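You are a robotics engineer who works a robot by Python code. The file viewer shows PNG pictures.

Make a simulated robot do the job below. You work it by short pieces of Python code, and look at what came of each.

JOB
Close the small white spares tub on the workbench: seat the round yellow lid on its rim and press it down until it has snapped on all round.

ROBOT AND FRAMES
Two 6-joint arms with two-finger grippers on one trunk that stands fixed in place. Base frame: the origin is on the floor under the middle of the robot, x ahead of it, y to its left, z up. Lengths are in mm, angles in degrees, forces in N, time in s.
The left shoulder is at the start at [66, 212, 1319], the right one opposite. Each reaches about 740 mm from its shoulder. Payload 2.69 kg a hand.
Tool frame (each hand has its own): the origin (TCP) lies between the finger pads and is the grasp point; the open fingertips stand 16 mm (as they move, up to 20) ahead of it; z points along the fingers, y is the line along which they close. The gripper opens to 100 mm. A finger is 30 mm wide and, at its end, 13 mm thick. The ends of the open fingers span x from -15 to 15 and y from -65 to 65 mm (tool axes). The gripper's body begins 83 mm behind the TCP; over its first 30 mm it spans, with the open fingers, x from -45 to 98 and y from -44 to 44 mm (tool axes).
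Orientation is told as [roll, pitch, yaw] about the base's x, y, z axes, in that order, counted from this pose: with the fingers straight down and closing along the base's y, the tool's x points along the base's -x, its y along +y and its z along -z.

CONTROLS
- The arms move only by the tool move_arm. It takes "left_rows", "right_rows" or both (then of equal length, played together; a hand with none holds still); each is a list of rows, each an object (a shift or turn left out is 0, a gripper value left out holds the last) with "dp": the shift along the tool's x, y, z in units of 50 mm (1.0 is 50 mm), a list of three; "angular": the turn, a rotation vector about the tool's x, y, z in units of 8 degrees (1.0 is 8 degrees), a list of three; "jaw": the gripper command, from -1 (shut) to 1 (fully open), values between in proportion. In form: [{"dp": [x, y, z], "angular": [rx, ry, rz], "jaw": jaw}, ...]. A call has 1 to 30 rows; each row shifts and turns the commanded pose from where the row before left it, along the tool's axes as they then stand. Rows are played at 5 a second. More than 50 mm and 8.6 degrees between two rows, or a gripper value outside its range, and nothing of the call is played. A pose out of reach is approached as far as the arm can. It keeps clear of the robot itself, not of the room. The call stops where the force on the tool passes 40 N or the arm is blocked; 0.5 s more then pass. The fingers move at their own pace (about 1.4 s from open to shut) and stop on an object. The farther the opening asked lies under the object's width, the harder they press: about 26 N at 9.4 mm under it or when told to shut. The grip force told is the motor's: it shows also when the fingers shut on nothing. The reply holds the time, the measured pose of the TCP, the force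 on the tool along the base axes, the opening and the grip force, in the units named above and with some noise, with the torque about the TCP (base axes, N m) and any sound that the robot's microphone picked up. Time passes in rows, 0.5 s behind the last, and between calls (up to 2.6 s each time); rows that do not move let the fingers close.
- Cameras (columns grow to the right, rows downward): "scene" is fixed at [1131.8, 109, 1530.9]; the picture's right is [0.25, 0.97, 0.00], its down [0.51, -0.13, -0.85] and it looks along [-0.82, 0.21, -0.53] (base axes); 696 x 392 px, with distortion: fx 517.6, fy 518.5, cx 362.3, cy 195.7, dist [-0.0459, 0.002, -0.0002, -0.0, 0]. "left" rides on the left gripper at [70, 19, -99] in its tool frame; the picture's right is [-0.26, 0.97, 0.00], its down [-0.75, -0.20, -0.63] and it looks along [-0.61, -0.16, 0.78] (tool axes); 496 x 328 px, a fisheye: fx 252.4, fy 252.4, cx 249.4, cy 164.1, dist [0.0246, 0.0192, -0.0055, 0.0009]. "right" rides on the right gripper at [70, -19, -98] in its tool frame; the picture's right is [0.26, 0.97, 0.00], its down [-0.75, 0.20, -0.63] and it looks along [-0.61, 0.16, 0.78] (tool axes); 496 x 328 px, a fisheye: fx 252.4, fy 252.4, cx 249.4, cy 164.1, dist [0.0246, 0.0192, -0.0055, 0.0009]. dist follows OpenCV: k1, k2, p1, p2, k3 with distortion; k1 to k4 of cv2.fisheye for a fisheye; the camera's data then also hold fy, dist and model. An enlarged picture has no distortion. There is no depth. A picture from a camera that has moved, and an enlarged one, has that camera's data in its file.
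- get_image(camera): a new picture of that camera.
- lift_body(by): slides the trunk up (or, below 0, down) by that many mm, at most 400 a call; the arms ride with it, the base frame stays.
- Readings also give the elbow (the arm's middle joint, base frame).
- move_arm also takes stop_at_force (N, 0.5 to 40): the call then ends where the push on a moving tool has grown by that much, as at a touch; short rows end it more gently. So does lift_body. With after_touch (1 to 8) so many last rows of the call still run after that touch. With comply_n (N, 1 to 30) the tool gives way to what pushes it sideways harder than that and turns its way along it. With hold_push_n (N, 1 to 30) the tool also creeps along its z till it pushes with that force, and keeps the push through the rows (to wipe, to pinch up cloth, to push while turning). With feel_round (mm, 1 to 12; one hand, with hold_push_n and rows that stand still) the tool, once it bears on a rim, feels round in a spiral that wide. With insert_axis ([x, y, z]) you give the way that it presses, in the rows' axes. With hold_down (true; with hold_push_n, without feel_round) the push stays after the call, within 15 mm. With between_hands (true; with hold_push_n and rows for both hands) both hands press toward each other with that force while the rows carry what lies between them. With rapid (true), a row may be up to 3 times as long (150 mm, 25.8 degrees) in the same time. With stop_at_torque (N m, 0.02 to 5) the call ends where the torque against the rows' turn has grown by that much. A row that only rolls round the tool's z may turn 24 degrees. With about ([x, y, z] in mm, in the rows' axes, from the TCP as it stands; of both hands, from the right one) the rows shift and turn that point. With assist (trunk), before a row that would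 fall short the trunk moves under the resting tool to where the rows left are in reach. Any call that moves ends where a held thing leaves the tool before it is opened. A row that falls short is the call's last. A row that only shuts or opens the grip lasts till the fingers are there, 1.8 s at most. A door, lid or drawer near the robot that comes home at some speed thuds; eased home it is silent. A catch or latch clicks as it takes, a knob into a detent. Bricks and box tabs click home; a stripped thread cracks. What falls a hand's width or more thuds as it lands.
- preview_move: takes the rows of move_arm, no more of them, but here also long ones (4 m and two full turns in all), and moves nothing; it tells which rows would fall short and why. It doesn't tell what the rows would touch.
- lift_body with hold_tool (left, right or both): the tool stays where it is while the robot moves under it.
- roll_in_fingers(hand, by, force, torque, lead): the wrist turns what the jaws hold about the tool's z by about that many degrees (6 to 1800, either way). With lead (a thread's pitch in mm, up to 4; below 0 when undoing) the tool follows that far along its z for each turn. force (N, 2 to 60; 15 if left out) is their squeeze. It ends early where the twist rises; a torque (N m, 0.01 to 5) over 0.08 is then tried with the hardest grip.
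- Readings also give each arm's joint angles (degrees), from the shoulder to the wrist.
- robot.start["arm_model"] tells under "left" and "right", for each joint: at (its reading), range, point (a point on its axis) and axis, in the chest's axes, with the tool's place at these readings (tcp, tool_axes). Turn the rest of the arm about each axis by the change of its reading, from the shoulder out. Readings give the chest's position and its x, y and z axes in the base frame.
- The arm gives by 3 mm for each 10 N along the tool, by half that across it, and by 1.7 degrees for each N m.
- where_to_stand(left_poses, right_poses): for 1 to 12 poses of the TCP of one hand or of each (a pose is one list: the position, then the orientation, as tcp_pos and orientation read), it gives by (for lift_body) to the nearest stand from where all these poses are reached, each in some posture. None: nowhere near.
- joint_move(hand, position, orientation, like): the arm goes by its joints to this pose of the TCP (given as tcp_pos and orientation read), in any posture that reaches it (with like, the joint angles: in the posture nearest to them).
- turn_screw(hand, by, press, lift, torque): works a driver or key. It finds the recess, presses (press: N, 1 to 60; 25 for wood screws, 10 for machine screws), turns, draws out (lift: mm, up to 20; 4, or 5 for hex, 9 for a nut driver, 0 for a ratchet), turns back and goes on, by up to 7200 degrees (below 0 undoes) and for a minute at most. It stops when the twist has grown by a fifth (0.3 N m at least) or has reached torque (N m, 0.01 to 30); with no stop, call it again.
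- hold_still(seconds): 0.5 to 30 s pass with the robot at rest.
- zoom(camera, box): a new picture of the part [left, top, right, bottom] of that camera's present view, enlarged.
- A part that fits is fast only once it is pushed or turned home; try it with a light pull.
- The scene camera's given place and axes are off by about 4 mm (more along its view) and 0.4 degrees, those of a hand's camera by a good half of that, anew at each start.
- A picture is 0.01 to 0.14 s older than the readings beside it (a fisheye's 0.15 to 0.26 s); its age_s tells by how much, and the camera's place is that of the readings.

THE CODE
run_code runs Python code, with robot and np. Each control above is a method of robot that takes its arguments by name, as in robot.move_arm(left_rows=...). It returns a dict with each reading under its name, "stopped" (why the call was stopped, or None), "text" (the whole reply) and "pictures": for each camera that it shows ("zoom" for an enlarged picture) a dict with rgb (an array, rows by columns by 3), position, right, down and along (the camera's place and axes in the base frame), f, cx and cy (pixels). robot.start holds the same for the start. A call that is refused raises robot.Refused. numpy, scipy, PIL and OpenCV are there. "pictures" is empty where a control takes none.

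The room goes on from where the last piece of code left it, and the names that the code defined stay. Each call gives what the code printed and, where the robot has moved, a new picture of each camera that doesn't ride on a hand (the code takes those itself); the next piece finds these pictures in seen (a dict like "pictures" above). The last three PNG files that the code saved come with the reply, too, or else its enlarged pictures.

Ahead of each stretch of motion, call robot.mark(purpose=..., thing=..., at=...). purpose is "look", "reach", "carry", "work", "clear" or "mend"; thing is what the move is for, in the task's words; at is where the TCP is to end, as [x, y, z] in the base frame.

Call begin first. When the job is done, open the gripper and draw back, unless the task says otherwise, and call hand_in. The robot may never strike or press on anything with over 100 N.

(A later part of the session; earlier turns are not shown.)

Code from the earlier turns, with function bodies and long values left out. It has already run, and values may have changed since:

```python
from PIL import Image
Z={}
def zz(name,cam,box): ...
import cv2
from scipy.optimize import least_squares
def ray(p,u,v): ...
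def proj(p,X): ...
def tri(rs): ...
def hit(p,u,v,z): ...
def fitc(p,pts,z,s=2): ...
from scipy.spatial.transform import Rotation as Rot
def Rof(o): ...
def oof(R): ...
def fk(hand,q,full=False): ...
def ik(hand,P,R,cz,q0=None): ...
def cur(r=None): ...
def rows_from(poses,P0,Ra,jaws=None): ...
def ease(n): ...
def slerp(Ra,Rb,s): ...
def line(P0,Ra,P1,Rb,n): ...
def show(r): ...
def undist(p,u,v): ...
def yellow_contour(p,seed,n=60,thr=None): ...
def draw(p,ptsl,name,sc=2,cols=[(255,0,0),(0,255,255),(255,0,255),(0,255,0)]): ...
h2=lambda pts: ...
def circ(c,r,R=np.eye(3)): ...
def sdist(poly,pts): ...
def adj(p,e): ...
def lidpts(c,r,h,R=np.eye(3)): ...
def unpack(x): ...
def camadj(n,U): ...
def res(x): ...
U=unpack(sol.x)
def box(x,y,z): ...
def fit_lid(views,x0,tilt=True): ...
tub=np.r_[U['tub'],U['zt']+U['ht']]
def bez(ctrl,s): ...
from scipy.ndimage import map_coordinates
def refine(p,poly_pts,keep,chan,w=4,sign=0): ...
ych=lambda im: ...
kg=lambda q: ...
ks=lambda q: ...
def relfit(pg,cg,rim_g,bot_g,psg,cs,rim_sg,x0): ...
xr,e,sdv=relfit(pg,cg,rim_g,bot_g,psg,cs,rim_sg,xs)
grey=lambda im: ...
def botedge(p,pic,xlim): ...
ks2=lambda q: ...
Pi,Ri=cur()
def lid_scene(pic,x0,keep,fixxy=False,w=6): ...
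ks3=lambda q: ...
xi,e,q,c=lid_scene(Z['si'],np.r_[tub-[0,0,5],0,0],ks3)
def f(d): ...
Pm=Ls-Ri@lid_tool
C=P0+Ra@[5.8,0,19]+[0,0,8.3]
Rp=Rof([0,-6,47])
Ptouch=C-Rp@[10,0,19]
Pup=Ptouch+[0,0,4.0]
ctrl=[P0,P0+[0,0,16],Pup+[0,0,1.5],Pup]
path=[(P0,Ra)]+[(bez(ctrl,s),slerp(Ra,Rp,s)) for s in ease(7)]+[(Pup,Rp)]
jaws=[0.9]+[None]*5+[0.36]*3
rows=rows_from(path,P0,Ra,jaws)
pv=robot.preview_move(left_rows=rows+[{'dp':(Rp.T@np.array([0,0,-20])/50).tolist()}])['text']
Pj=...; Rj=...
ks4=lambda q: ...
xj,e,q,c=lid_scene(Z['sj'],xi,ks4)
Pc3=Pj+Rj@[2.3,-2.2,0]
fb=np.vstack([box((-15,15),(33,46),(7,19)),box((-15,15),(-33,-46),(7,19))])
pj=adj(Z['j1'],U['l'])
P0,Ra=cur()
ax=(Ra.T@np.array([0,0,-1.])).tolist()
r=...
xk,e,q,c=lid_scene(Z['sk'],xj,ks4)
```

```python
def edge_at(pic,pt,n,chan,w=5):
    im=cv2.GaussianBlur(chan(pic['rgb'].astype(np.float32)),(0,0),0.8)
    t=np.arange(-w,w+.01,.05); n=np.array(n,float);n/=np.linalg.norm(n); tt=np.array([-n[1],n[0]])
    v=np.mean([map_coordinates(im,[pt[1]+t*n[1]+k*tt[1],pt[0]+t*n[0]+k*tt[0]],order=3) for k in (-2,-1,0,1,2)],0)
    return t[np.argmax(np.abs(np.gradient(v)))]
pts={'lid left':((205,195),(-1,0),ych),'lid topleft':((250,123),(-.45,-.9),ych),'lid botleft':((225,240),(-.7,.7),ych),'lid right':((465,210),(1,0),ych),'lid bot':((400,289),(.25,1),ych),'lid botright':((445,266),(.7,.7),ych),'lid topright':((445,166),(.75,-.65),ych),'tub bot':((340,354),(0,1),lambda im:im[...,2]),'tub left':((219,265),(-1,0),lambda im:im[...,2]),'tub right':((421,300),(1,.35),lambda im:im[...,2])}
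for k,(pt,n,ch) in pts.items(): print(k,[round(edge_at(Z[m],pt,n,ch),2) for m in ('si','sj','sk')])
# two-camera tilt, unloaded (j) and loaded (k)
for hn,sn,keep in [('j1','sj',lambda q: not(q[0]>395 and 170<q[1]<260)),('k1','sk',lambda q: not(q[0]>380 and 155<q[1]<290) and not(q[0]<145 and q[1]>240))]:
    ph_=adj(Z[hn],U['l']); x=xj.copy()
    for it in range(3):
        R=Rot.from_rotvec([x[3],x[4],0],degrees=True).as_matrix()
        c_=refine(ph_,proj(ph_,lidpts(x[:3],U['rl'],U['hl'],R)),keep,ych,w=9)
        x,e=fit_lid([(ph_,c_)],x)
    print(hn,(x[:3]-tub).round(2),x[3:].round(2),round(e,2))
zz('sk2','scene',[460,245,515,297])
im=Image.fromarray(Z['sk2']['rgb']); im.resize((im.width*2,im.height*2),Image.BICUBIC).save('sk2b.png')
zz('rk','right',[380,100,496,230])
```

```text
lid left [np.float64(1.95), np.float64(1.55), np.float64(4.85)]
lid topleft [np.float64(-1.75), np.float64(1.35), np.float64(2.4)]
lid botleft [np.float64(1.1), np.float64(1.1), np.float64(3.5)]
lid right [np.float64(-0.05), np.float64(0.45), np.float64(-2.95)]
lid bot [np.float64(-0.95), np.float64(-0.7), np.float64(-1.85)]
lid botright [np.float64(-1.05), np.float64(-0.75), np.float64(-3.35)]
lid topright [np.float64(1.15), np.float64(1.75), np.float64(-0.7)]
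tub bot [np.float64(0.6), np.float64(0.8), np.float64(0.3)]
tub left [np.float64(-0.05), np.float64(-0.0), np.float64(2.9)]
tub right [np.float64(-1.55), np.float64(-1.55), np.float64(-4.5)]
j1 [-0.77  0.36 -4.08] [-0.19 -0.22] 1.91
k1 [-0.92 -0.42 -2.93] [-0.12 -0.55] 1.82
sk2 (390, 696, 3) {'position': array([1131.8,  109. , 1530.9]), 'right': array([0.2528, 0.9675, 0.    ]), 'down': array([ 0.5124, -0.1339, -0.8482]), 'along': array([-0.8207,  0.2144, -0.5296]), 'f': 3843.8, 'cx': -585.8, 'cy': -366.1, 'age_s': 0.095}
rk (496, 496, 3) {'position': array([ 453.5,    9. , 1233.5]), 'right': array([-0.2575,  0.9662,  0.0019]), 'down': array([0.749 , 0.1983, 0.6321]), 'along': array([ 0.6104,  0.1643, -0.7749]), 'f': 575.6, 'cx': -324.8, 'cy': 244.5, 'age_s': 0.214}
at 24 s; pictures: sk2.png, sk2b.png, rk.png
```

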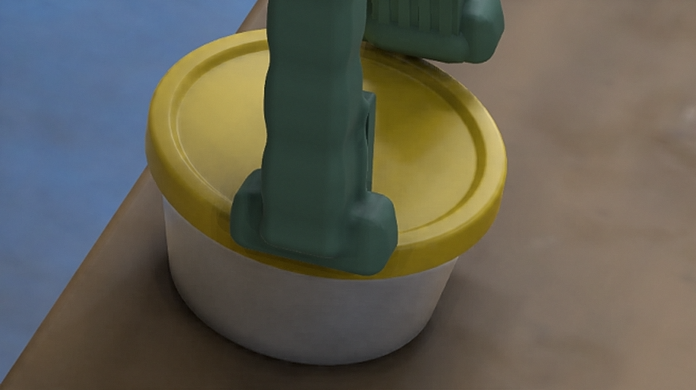

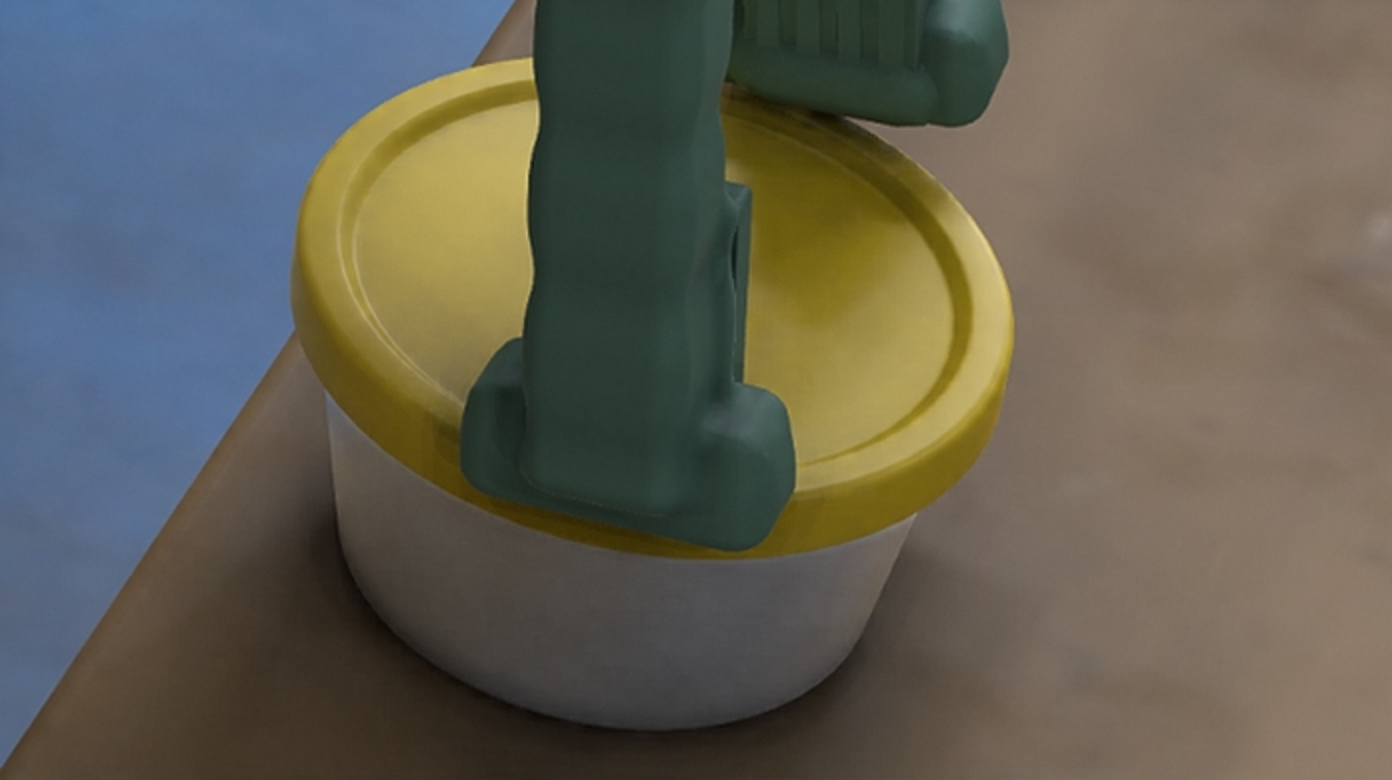

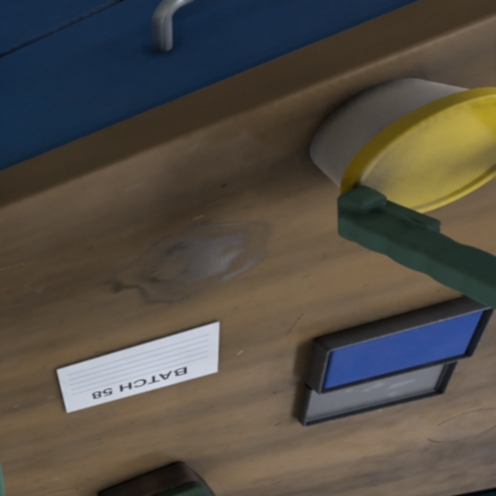

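```python
P0,Ra=cur()
d=np.array([0.2,0.25,-1.0])
rows=[{'dp':(Ra.T@d/50).tolist()} for _ in range(4)]+[{} for _ in range(3)]
r=robot.move_arm(left_rows=rows); show(r)
zz('sl','scene',[445,228,530,300])
for k,(pt,n,ch) in pts.items(): print(k,[round(edge_at(Z[m],pt,n,ch,w=7),2) for m in ('si','sj','sk','sl')])
xl_,e,q,c=lid_scene(Z['sl'],xk,ks4); print((xl_[:3]-tub).round(2),xl_[3:].round(2),e)
```

```text
time_s: 25.2
left_tcp_pos: [503.9, 497.6, 965.4]
left_orientation: [-0.1, -7.2, 47.0]
left_ft_force: [1.9, 3.9, 32.9]
left_mean force: [1.39, 3.24, 33.41]
left_torque: [-0.05, 0.18, -0.03]
left_opening: 67.6
left_grip_force: 0.2
left_joint angles: [50.7, 59.5, 0.0, 46.8, -140.4, 105.3, -157.3]
left_elbow: [266.6, 425.8, 1097.6]
right_tcp_pos: [521.3, 27.9, 1135.3]
right_orientation: [0.2, -0.3, 0.1]
right_ft_force: [-0.1, -0.3, 0.1]
right_mean force: [0.29, 0.01, -0.34]
right_torque: [-0.02, 0.01, 0.01]
right_opening: 99.8
right_grip_force: 0.1
right_joint angles: [109.4, 3.2, 0.0, 12.4, -156.3, 115.2, -155.4]
right_elbow: [342.5, -103.0, 1260.5]
left joints allow a turn about the tool's z of: [10.0, -330.0]
trunk travel left (down, up): [-702.0, 238.0]
chest position: [-5.4, -3.9, 1145.2]
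chest axes: [[1.0, 0.0001, 0.0045], [-0.0001, 1.0, 0.004], [-0.0045, -0.004, 1.0]]
sl (390, 696, 3) {'position': array([1131.8,  109. , 1530.9]), 'right': array([0.2528, 0.9675, 0.    ]), 'down': array([ 0.5124, -0.1339, -0.8482]), 'along': array([-0.8207,  0.2144, -0.5296]), 'f': 2780.6, 'cx': -328.0, 'cy': -173.7, 'age_s': 0.096}
lid left [np.float64(1.95), np.float64(1.55), np.float64(4.85), np.float64(6.1)]
lid topleft [np.float64(-1.75), np.float64(1.35), np.float64(2.4), np.float64(3.1)]
lid botleft [np.float64(1.1), np.float64(1.1), np.float64(3.5), np.float64(4.3)]
lid right [np.float64(-0.05), np.float64(0.45), np.float64(-2.95), np.float64(-4.35)]
lid bot [np.float64(-0.95), np.float64(-0.7), np.float64(-1.85), np.float64(-2.3)]
lid botright [np.float64(-1.05), np.float64(-0.75), np.float64(-3.35), np.float64(-4.45)]
lid topright [np.float64(1.15), np.float64(1.75), np.float64(-0.7), np.float64(-1.8)]
tub bot [np.float64(0.6), np.float64(0.8), np.float64(0.3), np.float64(0.1)]
tub left [np.float64(-0.05), np.float64(-0.0), np.float64(2.9), np.float64(4.4)]
tub right [np.float64(-1.55), np.float64(-1.55), np.float64(-4.5), np.float64(-5.95)]
[-0.61 -0.97 -5.35] [ 0.31 -0.24] 0.36197398271585374
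at 25 s; pictures: scene, sl.png
```

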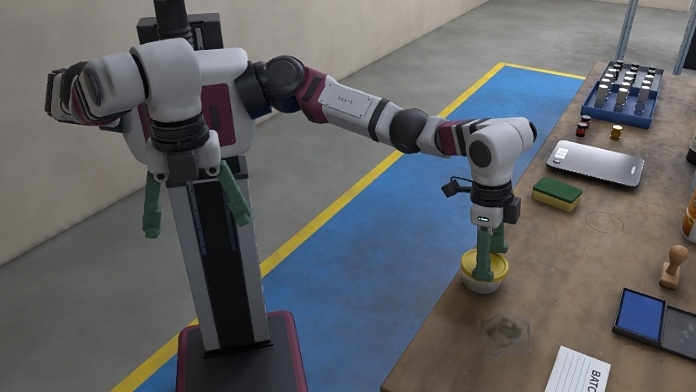

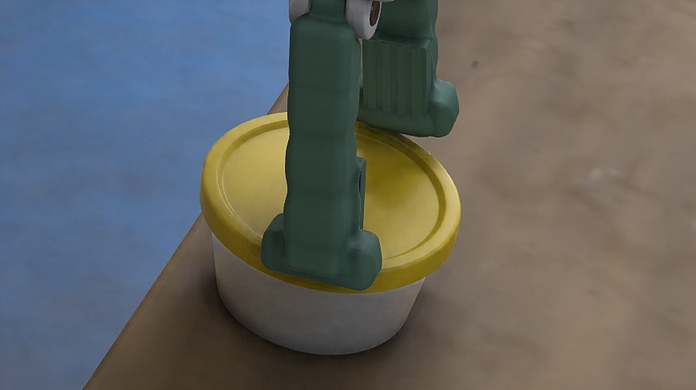

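```python
P0,Ra=cur()
Rc_=Rp
robot.mark(purpose='reach',thing='round yellow lid',at=[499,494,957])
s_=np.r_[0,ease(6)]
rows=[{'dp':(Rc_.T@(np.array([-0.8,-1.0,23.])*(s_[i+1]-s_[i]))/50).tolist()} for i in range(6)]
rows[-1]['jaw']=0.9
r=robot.move_arm(left_rows=rows); show(r)
zz('sm','scene',[445,228,530,300])
zz('m1','left',[140,35,350,220])
xm,e,q,c=lid_scene(Z['sm'],xl_,ks4); print((xm[:3]-tub).round(2),xm[3:].round(2),e)
for k,(pt,n,ch) in pts.items(): print(k,[round(edge_at(Z[m],pt,n,ch,w=7),2) for m in ('sj','sl','sm')])
```

```text
time_s: 27.0
left_tcp_pos: [503.6, 499.4, 968.7]
left_orientation: [0.0, -6.1, 47.0]
left_ft_force: [-1.3, 0.6, -0.1]
left_torque: [-0.01, 0.0, 0.03]
left_opening: 94.7
left_grip_force: 0.2
left_joint angles: [50.9, 60.1, 0.0, 47.8, -139.8, 107.2, -156.9]
left_elbow: [266.6, 431.4, 1102.1]
right_tcp_pos: [525.7, 32.1, 1133.4]
right_orientation: [-0.1, -0.1, 0.1]
right_ft_force: [0.6, 0.7, -0.5]
right_torque: [0.0, -0.02, -0.01]
right_opening: 99.8
right_grip_force: 0.0
right_joint angles: [109.7, 3.3, 0.0, 12.1, -156.3, 115.1, -155.4]
right_elbow: [341.3, -101.5, 1262.7]
left joints allow a turn about the tool's z of: [10.0, -330.0]
trunk travel left (down, up): [-702.0, 238.0]
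chest position: [-0.3, -0.4, 1143.6]
chest axes: [[1.0, 0.0001, -0.0003], [-0.0001, 1.0, -0.0003], [0.0003, 0.0003, 1.0]]
sm (390, 696, 3) {'position': array([1131.8,  109. , 1530.9]), 'right': array([0.2528, 0.9675, 0.    ]), 'down': array([ 0.5124, -0.1339, -0.8482]), 'along': array([-0.8207,  0.2144, -0.5296]), 'f': 2780.6, 'cx': -328.0, 'cy': -173.7, 'age_s': 0.065}
m1 (496, 496, 3) {'position': array([ 436.1,  452.7, 1059. ]), 'right': array([-0.5303,  0.8474,  0.0283]), 'down': array([0.6104, 0.3583, 0.7064]), 'along': array([ 0.5885,  0.3919, -0.7072]), 'f': 516.4, 'cx': 259.4, 'cy': 339.3, 'age_s': 0.208}
[-0.13 -0.21 -4.94] [ 0.35 -0.2 ] 0.46282105122305306
lid left [np.float64(1.55), np.float64(6.1), np.float64(3.3)]
lid topleft [np.float64(1.35), np.float64(3.1), np.float64(2.5)]
lid botleft [np.float64(1.1), np.float64(4.3), np.float64(2.05)]
lid right [np.float64(0.45), np.float64(-4.35), np.float64(-1.45)]
lid bot [np.float64(-0.7), np.float64(-2.3), np.float64(-1.75)]
lid botright [np.float64(-0.75), np.float64(-4.45), np.float64(-2.45)]
lid topright [np.float64(1.75), np.float64(-1.8), np.float64(0.75)]
tub bot [np.float64(0.8), np.float64(0.1), np.float64(0.15)]
tub left [np.float64(-0.0), np.float64(4.4), np.float64(1.55)]
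tub right [np.float64(-1.55), np.float64(-5.95), np.float64(-3.4)]
at 27 s; pictures: scene, sm.png, m1.png
```

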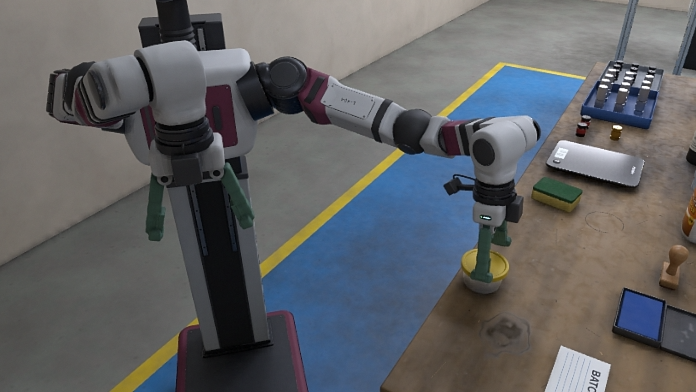

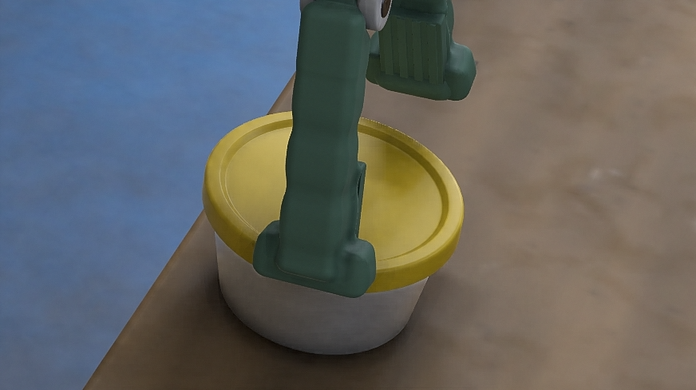

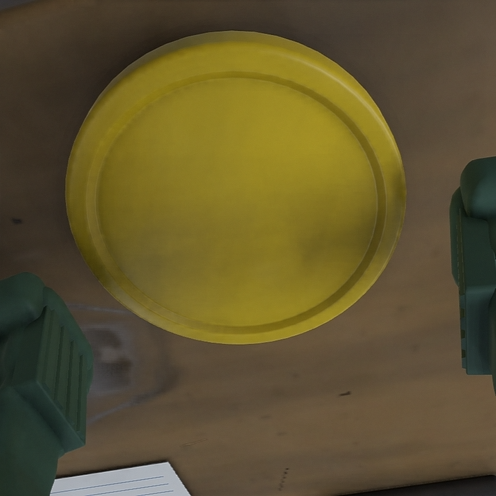

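```python
P0,Ra=cur()
D=np.array([-4.5,-5.2,-12.0])
path=line(P0,Ra,P0+D,Ra,4)
rows=rows_from(path,P0,Ra)+[{'jaw':0.61},{}]
r=robot.move_arm(left_rows=rows); show(r)
Pn_,Rn_=cur()
zz('sn','scene',[445,228,530,300])
if 82<r['left_opening']<90 and r['left_grip_force']>5:
    robot.mark(purpose='work',thing='round yellow lid',at=(Pn_+[0,0,5]).round().tolist())
    r=robot.move_arm(left_rows=rows_from(line(Pn_,Rn_,Pn_+[0,0,5.5],Rn_,3),Pn_,Rn_)); show(r)
    zz('so','scene',[445,228,530,300])
```

```text
time_s: 29.1
left_tcp_pos: [499.6, 493.5, 956.5]
left_orientation: [0.0, -6.1, 47.0]
left_ft_force: [1.1, 1.0, 0.1]
left_mean force: [-0.4, 0.15, -0.03]
left_torque: [0.03, -0.01, 0.01]
left_opening: 86.5
left_grip_force: 11.6
left_joint angles: [48.0, 59.7, 0.0, 50.9, -138.2, 106.8, -154.9]
left_elbow: [260.8, 430.0, 1090.2]
right_tcp_pos: [525.6, 31.9, 1133.1]
right_orientation: [-0.1, -0.1, 0.1]
right_ft_force: [0.5, -0.4, 1.3]
right_mean force: [0.2, 0.09, -0.15]
right_torque: [0.01, 0.01, 0.01]
right_opening: 99.8
right_grip_force: 0.0
right_joint angles: [109.5, 3.3, 0.0, 12.4, -156.3, 115.2, -155.4]
right_elbow: [341.7, -101.7, 1263.0]
left joints allow a turn about the tool's z of: [10.0, -320.0]
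trunk travel left (down, up): [-702.0, 238.0]
chest position: [-0.4, -0.5, 1143.6]
chest axes: [[1.0, 0.0, -0.0002], [0.0, 1.0, -0.0002], [0.0002, 0.0002, 1.0]]
sn (390, 696, 3) {'position': array([1131.8,  109. , 1530.9]), 'right': array([0.2528, 0.9675, 0.    ]), 'down': array([ 0.5124, -0.1339, -0.8482]), 'along': array([-0.8207,  0.2144, -0.5296]), 'f': 2780.6, 'cx': -328.0, 'cy': -173.7, 'age_s': 0.067}
time_s: 30.2
left_tcp_pos: [500.8, 493.9, 962.6]
left_orientation: [0.0, -6.2, 46.9]
left_ft_force: [-0.4, 0.3, -1.3]
left_torque: [-0.01, 0.0, 0.0]
left_opening: 86.5
left_grip_force: 11.7
left_joint angles: [48.5, 60.1, 0.0, 51.1, -138.1, 107.5, -154.8]
left_elbow: [258.6, 432.9, 1092.8]
right_tcp_pos: [525.8, 31.9, 1133.0]
right_orientation: [-0.1, -0.1, 0.0]
right_ft_force: [1.1, 0.0, -0.6]
right_torque: [0.04, -0.01, -0.03]
right_opening: 99.8
right_grip_force: 0.1
right_joint angles: [109.5, 3.3, 0.0, 12.4, -156.3, 115.2, -155.4]
right_elbow: [341.7, -101.7, 1263.0]
left joints allow a turn about the tool's z of: [10.0, -320.0]
trunk travel left (down, up): [-702.0, 238.0]
chest position: [-0.2, -0.5, 1143.6]
chest axes: [[1.0, 0.0, -0.0003], [0.0, 1.0, -0.0002], [0.0003, 0.0002, 1.0]]
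so (390, 696, 3) {'position': array([1131.8,  109. , 1530.9]), 'right': array([0.2528, 0.9675, 0.    ]), 'down': array([ 0.5124, -0.1339, -0.8482]), 'along': array([-0.8207,  0.2144, -0.5296]), 'f': 2780.6, 'cx': -328.0, 'cy': -173.7, 'age_s': 0.084}
at 30 s; pictures: scene, sn.png, so.png
```

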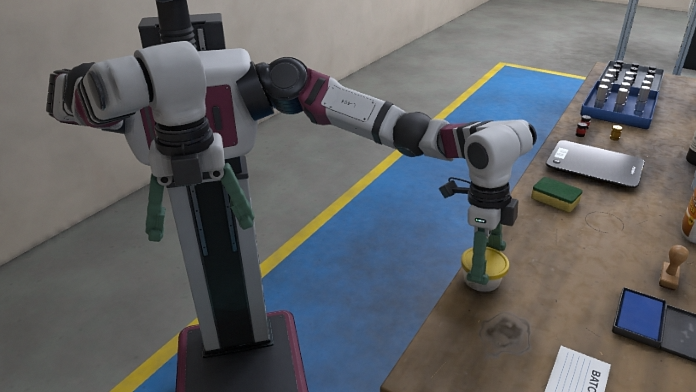

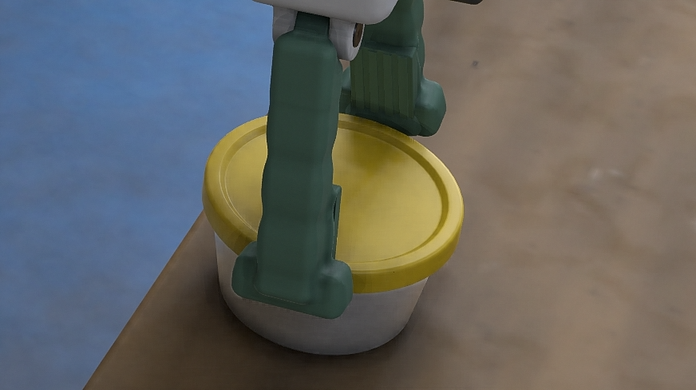

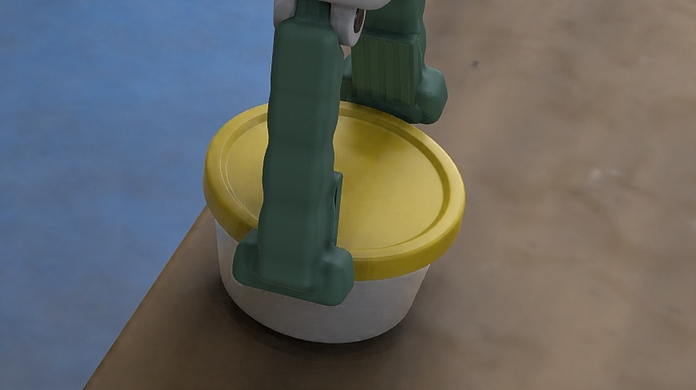

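```python
a=Z['sn']['rgb'].astype(np.float32); b=Z['so']['rgb'].astype(np.float32)
def vedge(im,u,v0,v1,chan):
    col=cv2.GaussianBlur(chan(im),(0,0),0.8)[:,u-2:u+3].mean(1); t=np.arange(v0,v1,.05)
    return t[np.argmax(np.abs(np.gradient(map_coordinates(col,[t],order=3))))]
blue=lambda im:im[...,2]
for u,(l0,l1),(t0,t1) in [(372,(272,300),(330,358)),(390,(270,298),(322,350))]:
    print(u,'lid',round(vedge(a,u,l0+10,l1,ych)-vedge(b,u,l0,l1-10,ych),1),'tub',round(vedge(a,u,t0+10,t1,blue)-vedge(b,u,t0,t1-10,blue),1))
P0,Ra=cur()
robot.mark(purpose='carry',thing='small white spares tub',at=Pn_.round().tolist())
rows=[{'dp':(Ra.T@np.array([0,0,-1.3])/50).tolist()} for _ in range(6)]
r=robot.move_arm(left_rows=rows,stop_at_force=2); show(r)
zz('sp','scene',[445,228,530,300])
for k,(pt,n,ch) in pts.items(): print(k,[round(edge_at(Z[m],pt,n,ch,w=7),2) for m in ('sm','sp')])
```

```text
372 lid 12.5 tub 11.3
390 lid 12.3 tub 11.1
time_s: 31.9
left_tcp_pos: [498.7, 494.0, 955.9]
left_orientation: [0.0, -6.1, 46.9]
left_ft_force: [0.3, 0.4, 0.8]
left_torque: [-0.01, 0.06, -0.02]
left_opening: 86.5
left_grip_force: 11.9
left_joint angles: [48.0, 59.7, 0.0, 50.7, -138.3, 106.7, -155.0]
left_elbow: [255.8, 434.4, 1090.7]
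right_tcp_pos: [525.5, 31.8, 1133.0]
right_orientation: [-0.1, -0.1, 0.0]
right_ft_force: [0.3, 0.0, 0.5]
right_torque: [0.0, -0.02, -0.05]
right_opening: 99.8
right_grip_force: 0.0
right_joint angles: [109.5, 3.3, 0.0, 12.4, -156.3, 115.2, -155.4]
right_elbow: [341.7, -101.7, 1263.0]
left joints allow a turn about the tool's z of: [10.0, -320.0]
trunk travel left (down, up): [-702.0, 238.0]
chest position: [-0.5, -0.6, 1143.6]
chest axes: [[1.0, 0.0, -0.0001], [0.0, 1.0, -0.0001], [0.0001, 0.0001, 1.0]]
stopped in row 6 (left hand): the force on the tool changed by as much as was asked; the commanded pose now lies on the row's line, as far along as the tool got
sp (390, 696, 3) {'position': array([1131.8,  109. , 1530.9]), 'right': array([0.2528, 0.9675, 0.    ]), 'down': array([ 0.5124, -0.1339, -0.8482]), 'along': array([-0.8207,  0.2144, -0.5296]), 'f': 2780.6, 'cx': -328.0, 'cy': -173.7, 'age_s': 0.066}
lid left [np.float64(3.3), np.float64(2.6)]
lid topleft [np.float64(2.5), np.float64(2.1)]
lid botleft [np.float64(2.05), np.float64(1.6)]
lid right [np.float64(-1.45), np.float64(-0.6)]
lid bot [np.float64(-1.75), np.float64(-1.35)]
lid botright [np.float64(-2.45), np.float64(-1.8)]
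lid topright [np.float64(0.75), np.float64(1.3)]
tub bot [np.float64(0.15), np.float64(0.35)]
tub left [np.float64(1.55), np.float64(0.75)]
tub right [np.float64(-3.4), np.float64(-2.6)]
at 32 s; pictures: scene, sp.png
```

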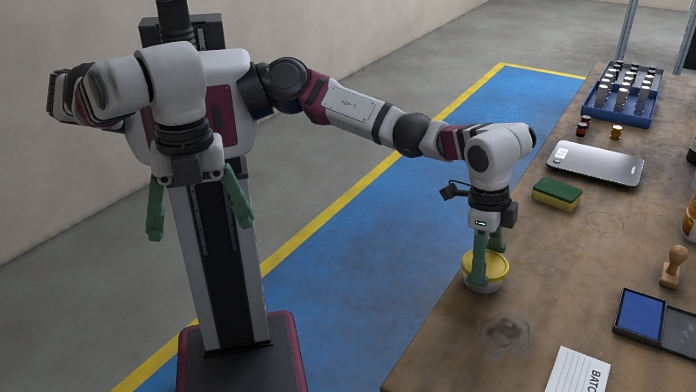

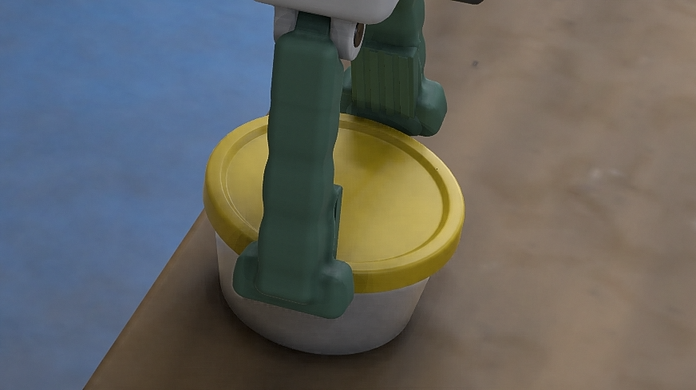

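```python
P0,Ra=cur()
Pend=P0+[-55,-50,110]; Rend=Rof([0,-12,47])
ctrl=[P0,P0+[-3,-3,60],Pend]
path=[(bez(ctrl,s),slerp(Ra,Rend,s)) for s in ease(8)]
rows=[{'jaw':1.0}]+rows_from(path,P0,Ra)
pv=robot.preview_move(left_rows=rows)['text']; print(pv)
if 'every row is in reach' in pv:
    robot.mark(purpose='clear',thing='small white spares tub',at=Pend.round().tolist())
    r=robot.move_arm(left_rows=rows); show(r)
    zz('sq','scene',[445,228,530,300])
    xq,e,q,c=lid_scene(Z['sq'],xm,lambda u:True); print((xq[:3]-tub).round(2),xq[3:].round(2),e)
    Hq=robot.get_image(camera='left')['pictures']['left']; Image.fromarray(Hq['rgb']).save('hq.png')
    zz('rq','right',[380,100,496,230])
```

```text
left hand would fall short: row 6, 7, 8 (row 6: joint 5 at its end (1 is at the shoulder); short by 20.0 mm and 1.0 degrees; the last pose is in reach with the trunk moved by 100.0 mm; with assist the robot looks for a place from which the rows are in reach)
at 32 s; pictures: scene
```

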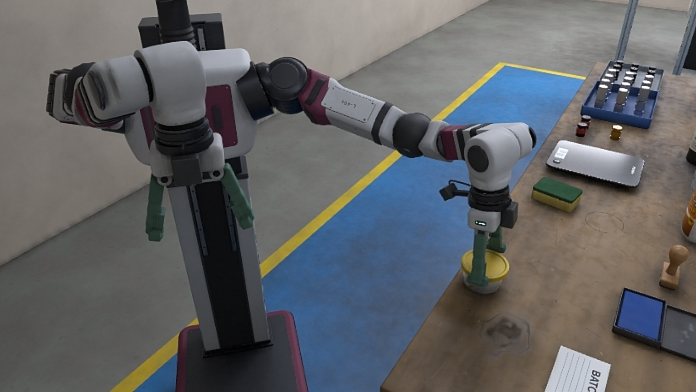

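```python
P0,Ra=cur()
robot.mark(purpose='clear',thing='small white spares tub',at=(P0+[0,0,150]).round().tolist())
r=robot.move_arm(left_rows=[{'jaw':1.0}]); print(r['left_opening'],[l for l in r['text'].split('\n') if 'heard' in l])
if r['left_opening']>97:
    r=robot.lift_body(by=150); show(r)
    zz('sq','scene',[445,228,530,300])
    xq,e,q,c=lid_scene(Z['sq'],xm,lambda u:True); print((xq[:3]-tub).round(2),xq[3:].round(2),e)
    Hq=robot.get_image(camera='left')['pictures']['left']; Image.fromarray(Hq['rgb']).save('hq.png')
    zz('rq','right',[410,60,496,160])
```

```text
100.3 []
time_s: 35.2
left_tcp_pos: [500.6, 493.9, 1105.1]
left_orientation: [0.0, -6.1, 46.9]
left_ft_force: [-0.4, 0.9, 0.2]
left_torque: [-0.02, 0.01, -0.01]
left_opening: 100.3
left_grip_force: 0.0
left_joint angles: [48.1, 59.8, 0.0, 51.0, -138.2, 107.0, -154.9]
left_elbow: [259.8, 430.2, 1240.9]
right_tcp_pos: [526.3, 32.8, 1283.0]
right_orientation: [-0.1, -0.1, 0.1]
right_ft_force: [-0.4, -0.5, 0.3]
right_torque: [-0.02, -0.02, 0.0]
right_opening: 99.8
right_grip_force: 0.0
right_joint angles: [109.9, 3.3, 0.0, 11.9, -156.3, 115.1, -155.5]
right_elbow: [340.5, -104.2, 1410.4]
trunk travel left (down, up): [-852.0, 88.0]
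chest position: [0.7, 1.1, 1292.1]
chest axes: [[1.0, 0.0, -0.0005], [0.0, 1.0, -0.0005], [0.0005, 0.0005, 1.0]]
sq (390, 696, 3) {'position': array([1131.8,  109. , 1530.9]), 'right': array([0.2528, 0.9675, 0.    ]), 'down': array([ 0.5124, -0.1339, -0.8482]), 'along': array([-0.8207,  0.2144, -0.5296]), 'f': 2780.6, 'cx': -328.0, 'cy': -173.7, 'age_s': 0.082}
[ 0.02  0.04 -4.95] [ 0.43 -0.09] 0.26068414575944754
rq (496, 496, 3) {'position': array([ 456.9,   13.8, 1381.8]), 'right': array([-0.2587,  0.966 , -0.    ]), 'down': array([0.7498, 0.2009, 0.6305]), 'along': array([ 0.609 ,  0.1631, -0.7762]), 'f': 645.4, 'cx': -469.3, 'cy': 457.3, 'age_s': 0.201}
at 35 s; pictures: scene, sq.png, hq.png, rq.png
```

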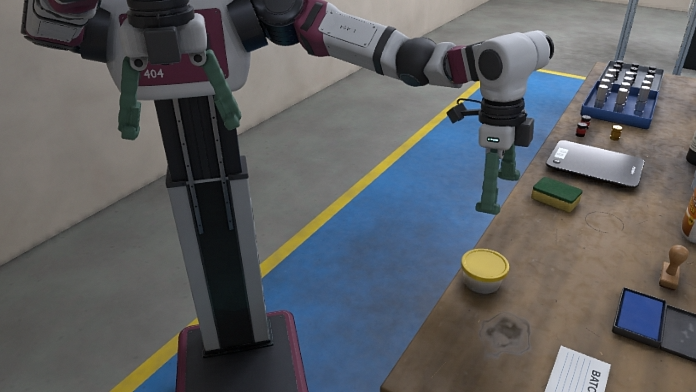

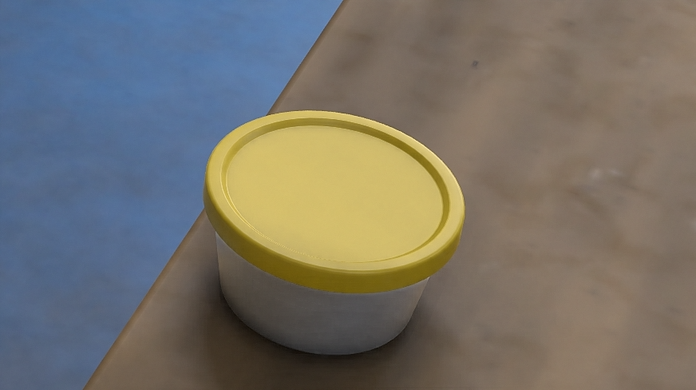

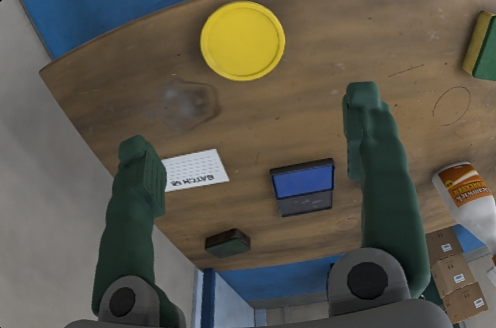

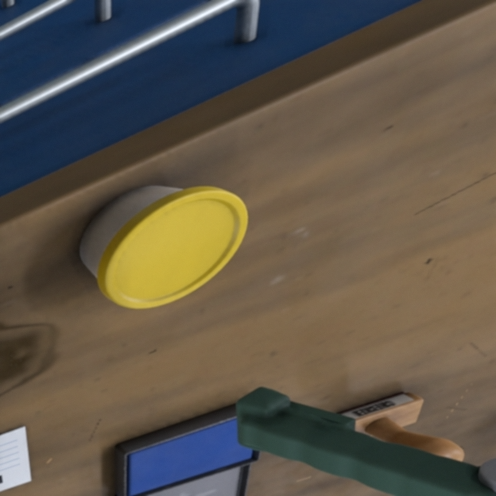

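```python
qq=adj(adj(Z['zs'],U['s']),np.r_[xr[11:13],0,0,0,0]); x=np.r_[U['lid'],U['zt'],0,0]
for it in range(3):
    R=Rot.from_rotvec([x[3],x[4],0],degrees=True).as_matrix()
    c_=refine(qq,proj(qq,lidpts(x[:3],U['rl'],U['hl'],R)),lambda u:True,ych,w=6)
    f=lambda x:np.r_[sdist(proj(qq,lidpts(x[:3],U['rl'],U['hl'],Rot.from_rotvec([x[3],x[4],0],degrees=True).as_matrix())),c_),(x[2]-U['zt'])/.05]
    x=least_squares(f,x,loss='soft_l1').x
print('flat on bench',x[3:].round(2),'on tub',xq[3:].round(2))
```

```text
flat on bench [0.44 0.  ] on tub [ 0.43 -0.09]
at 35 s; pictures: none, as the robot has not moved
```

Request:
hand_in()

```text
Handed in.
```

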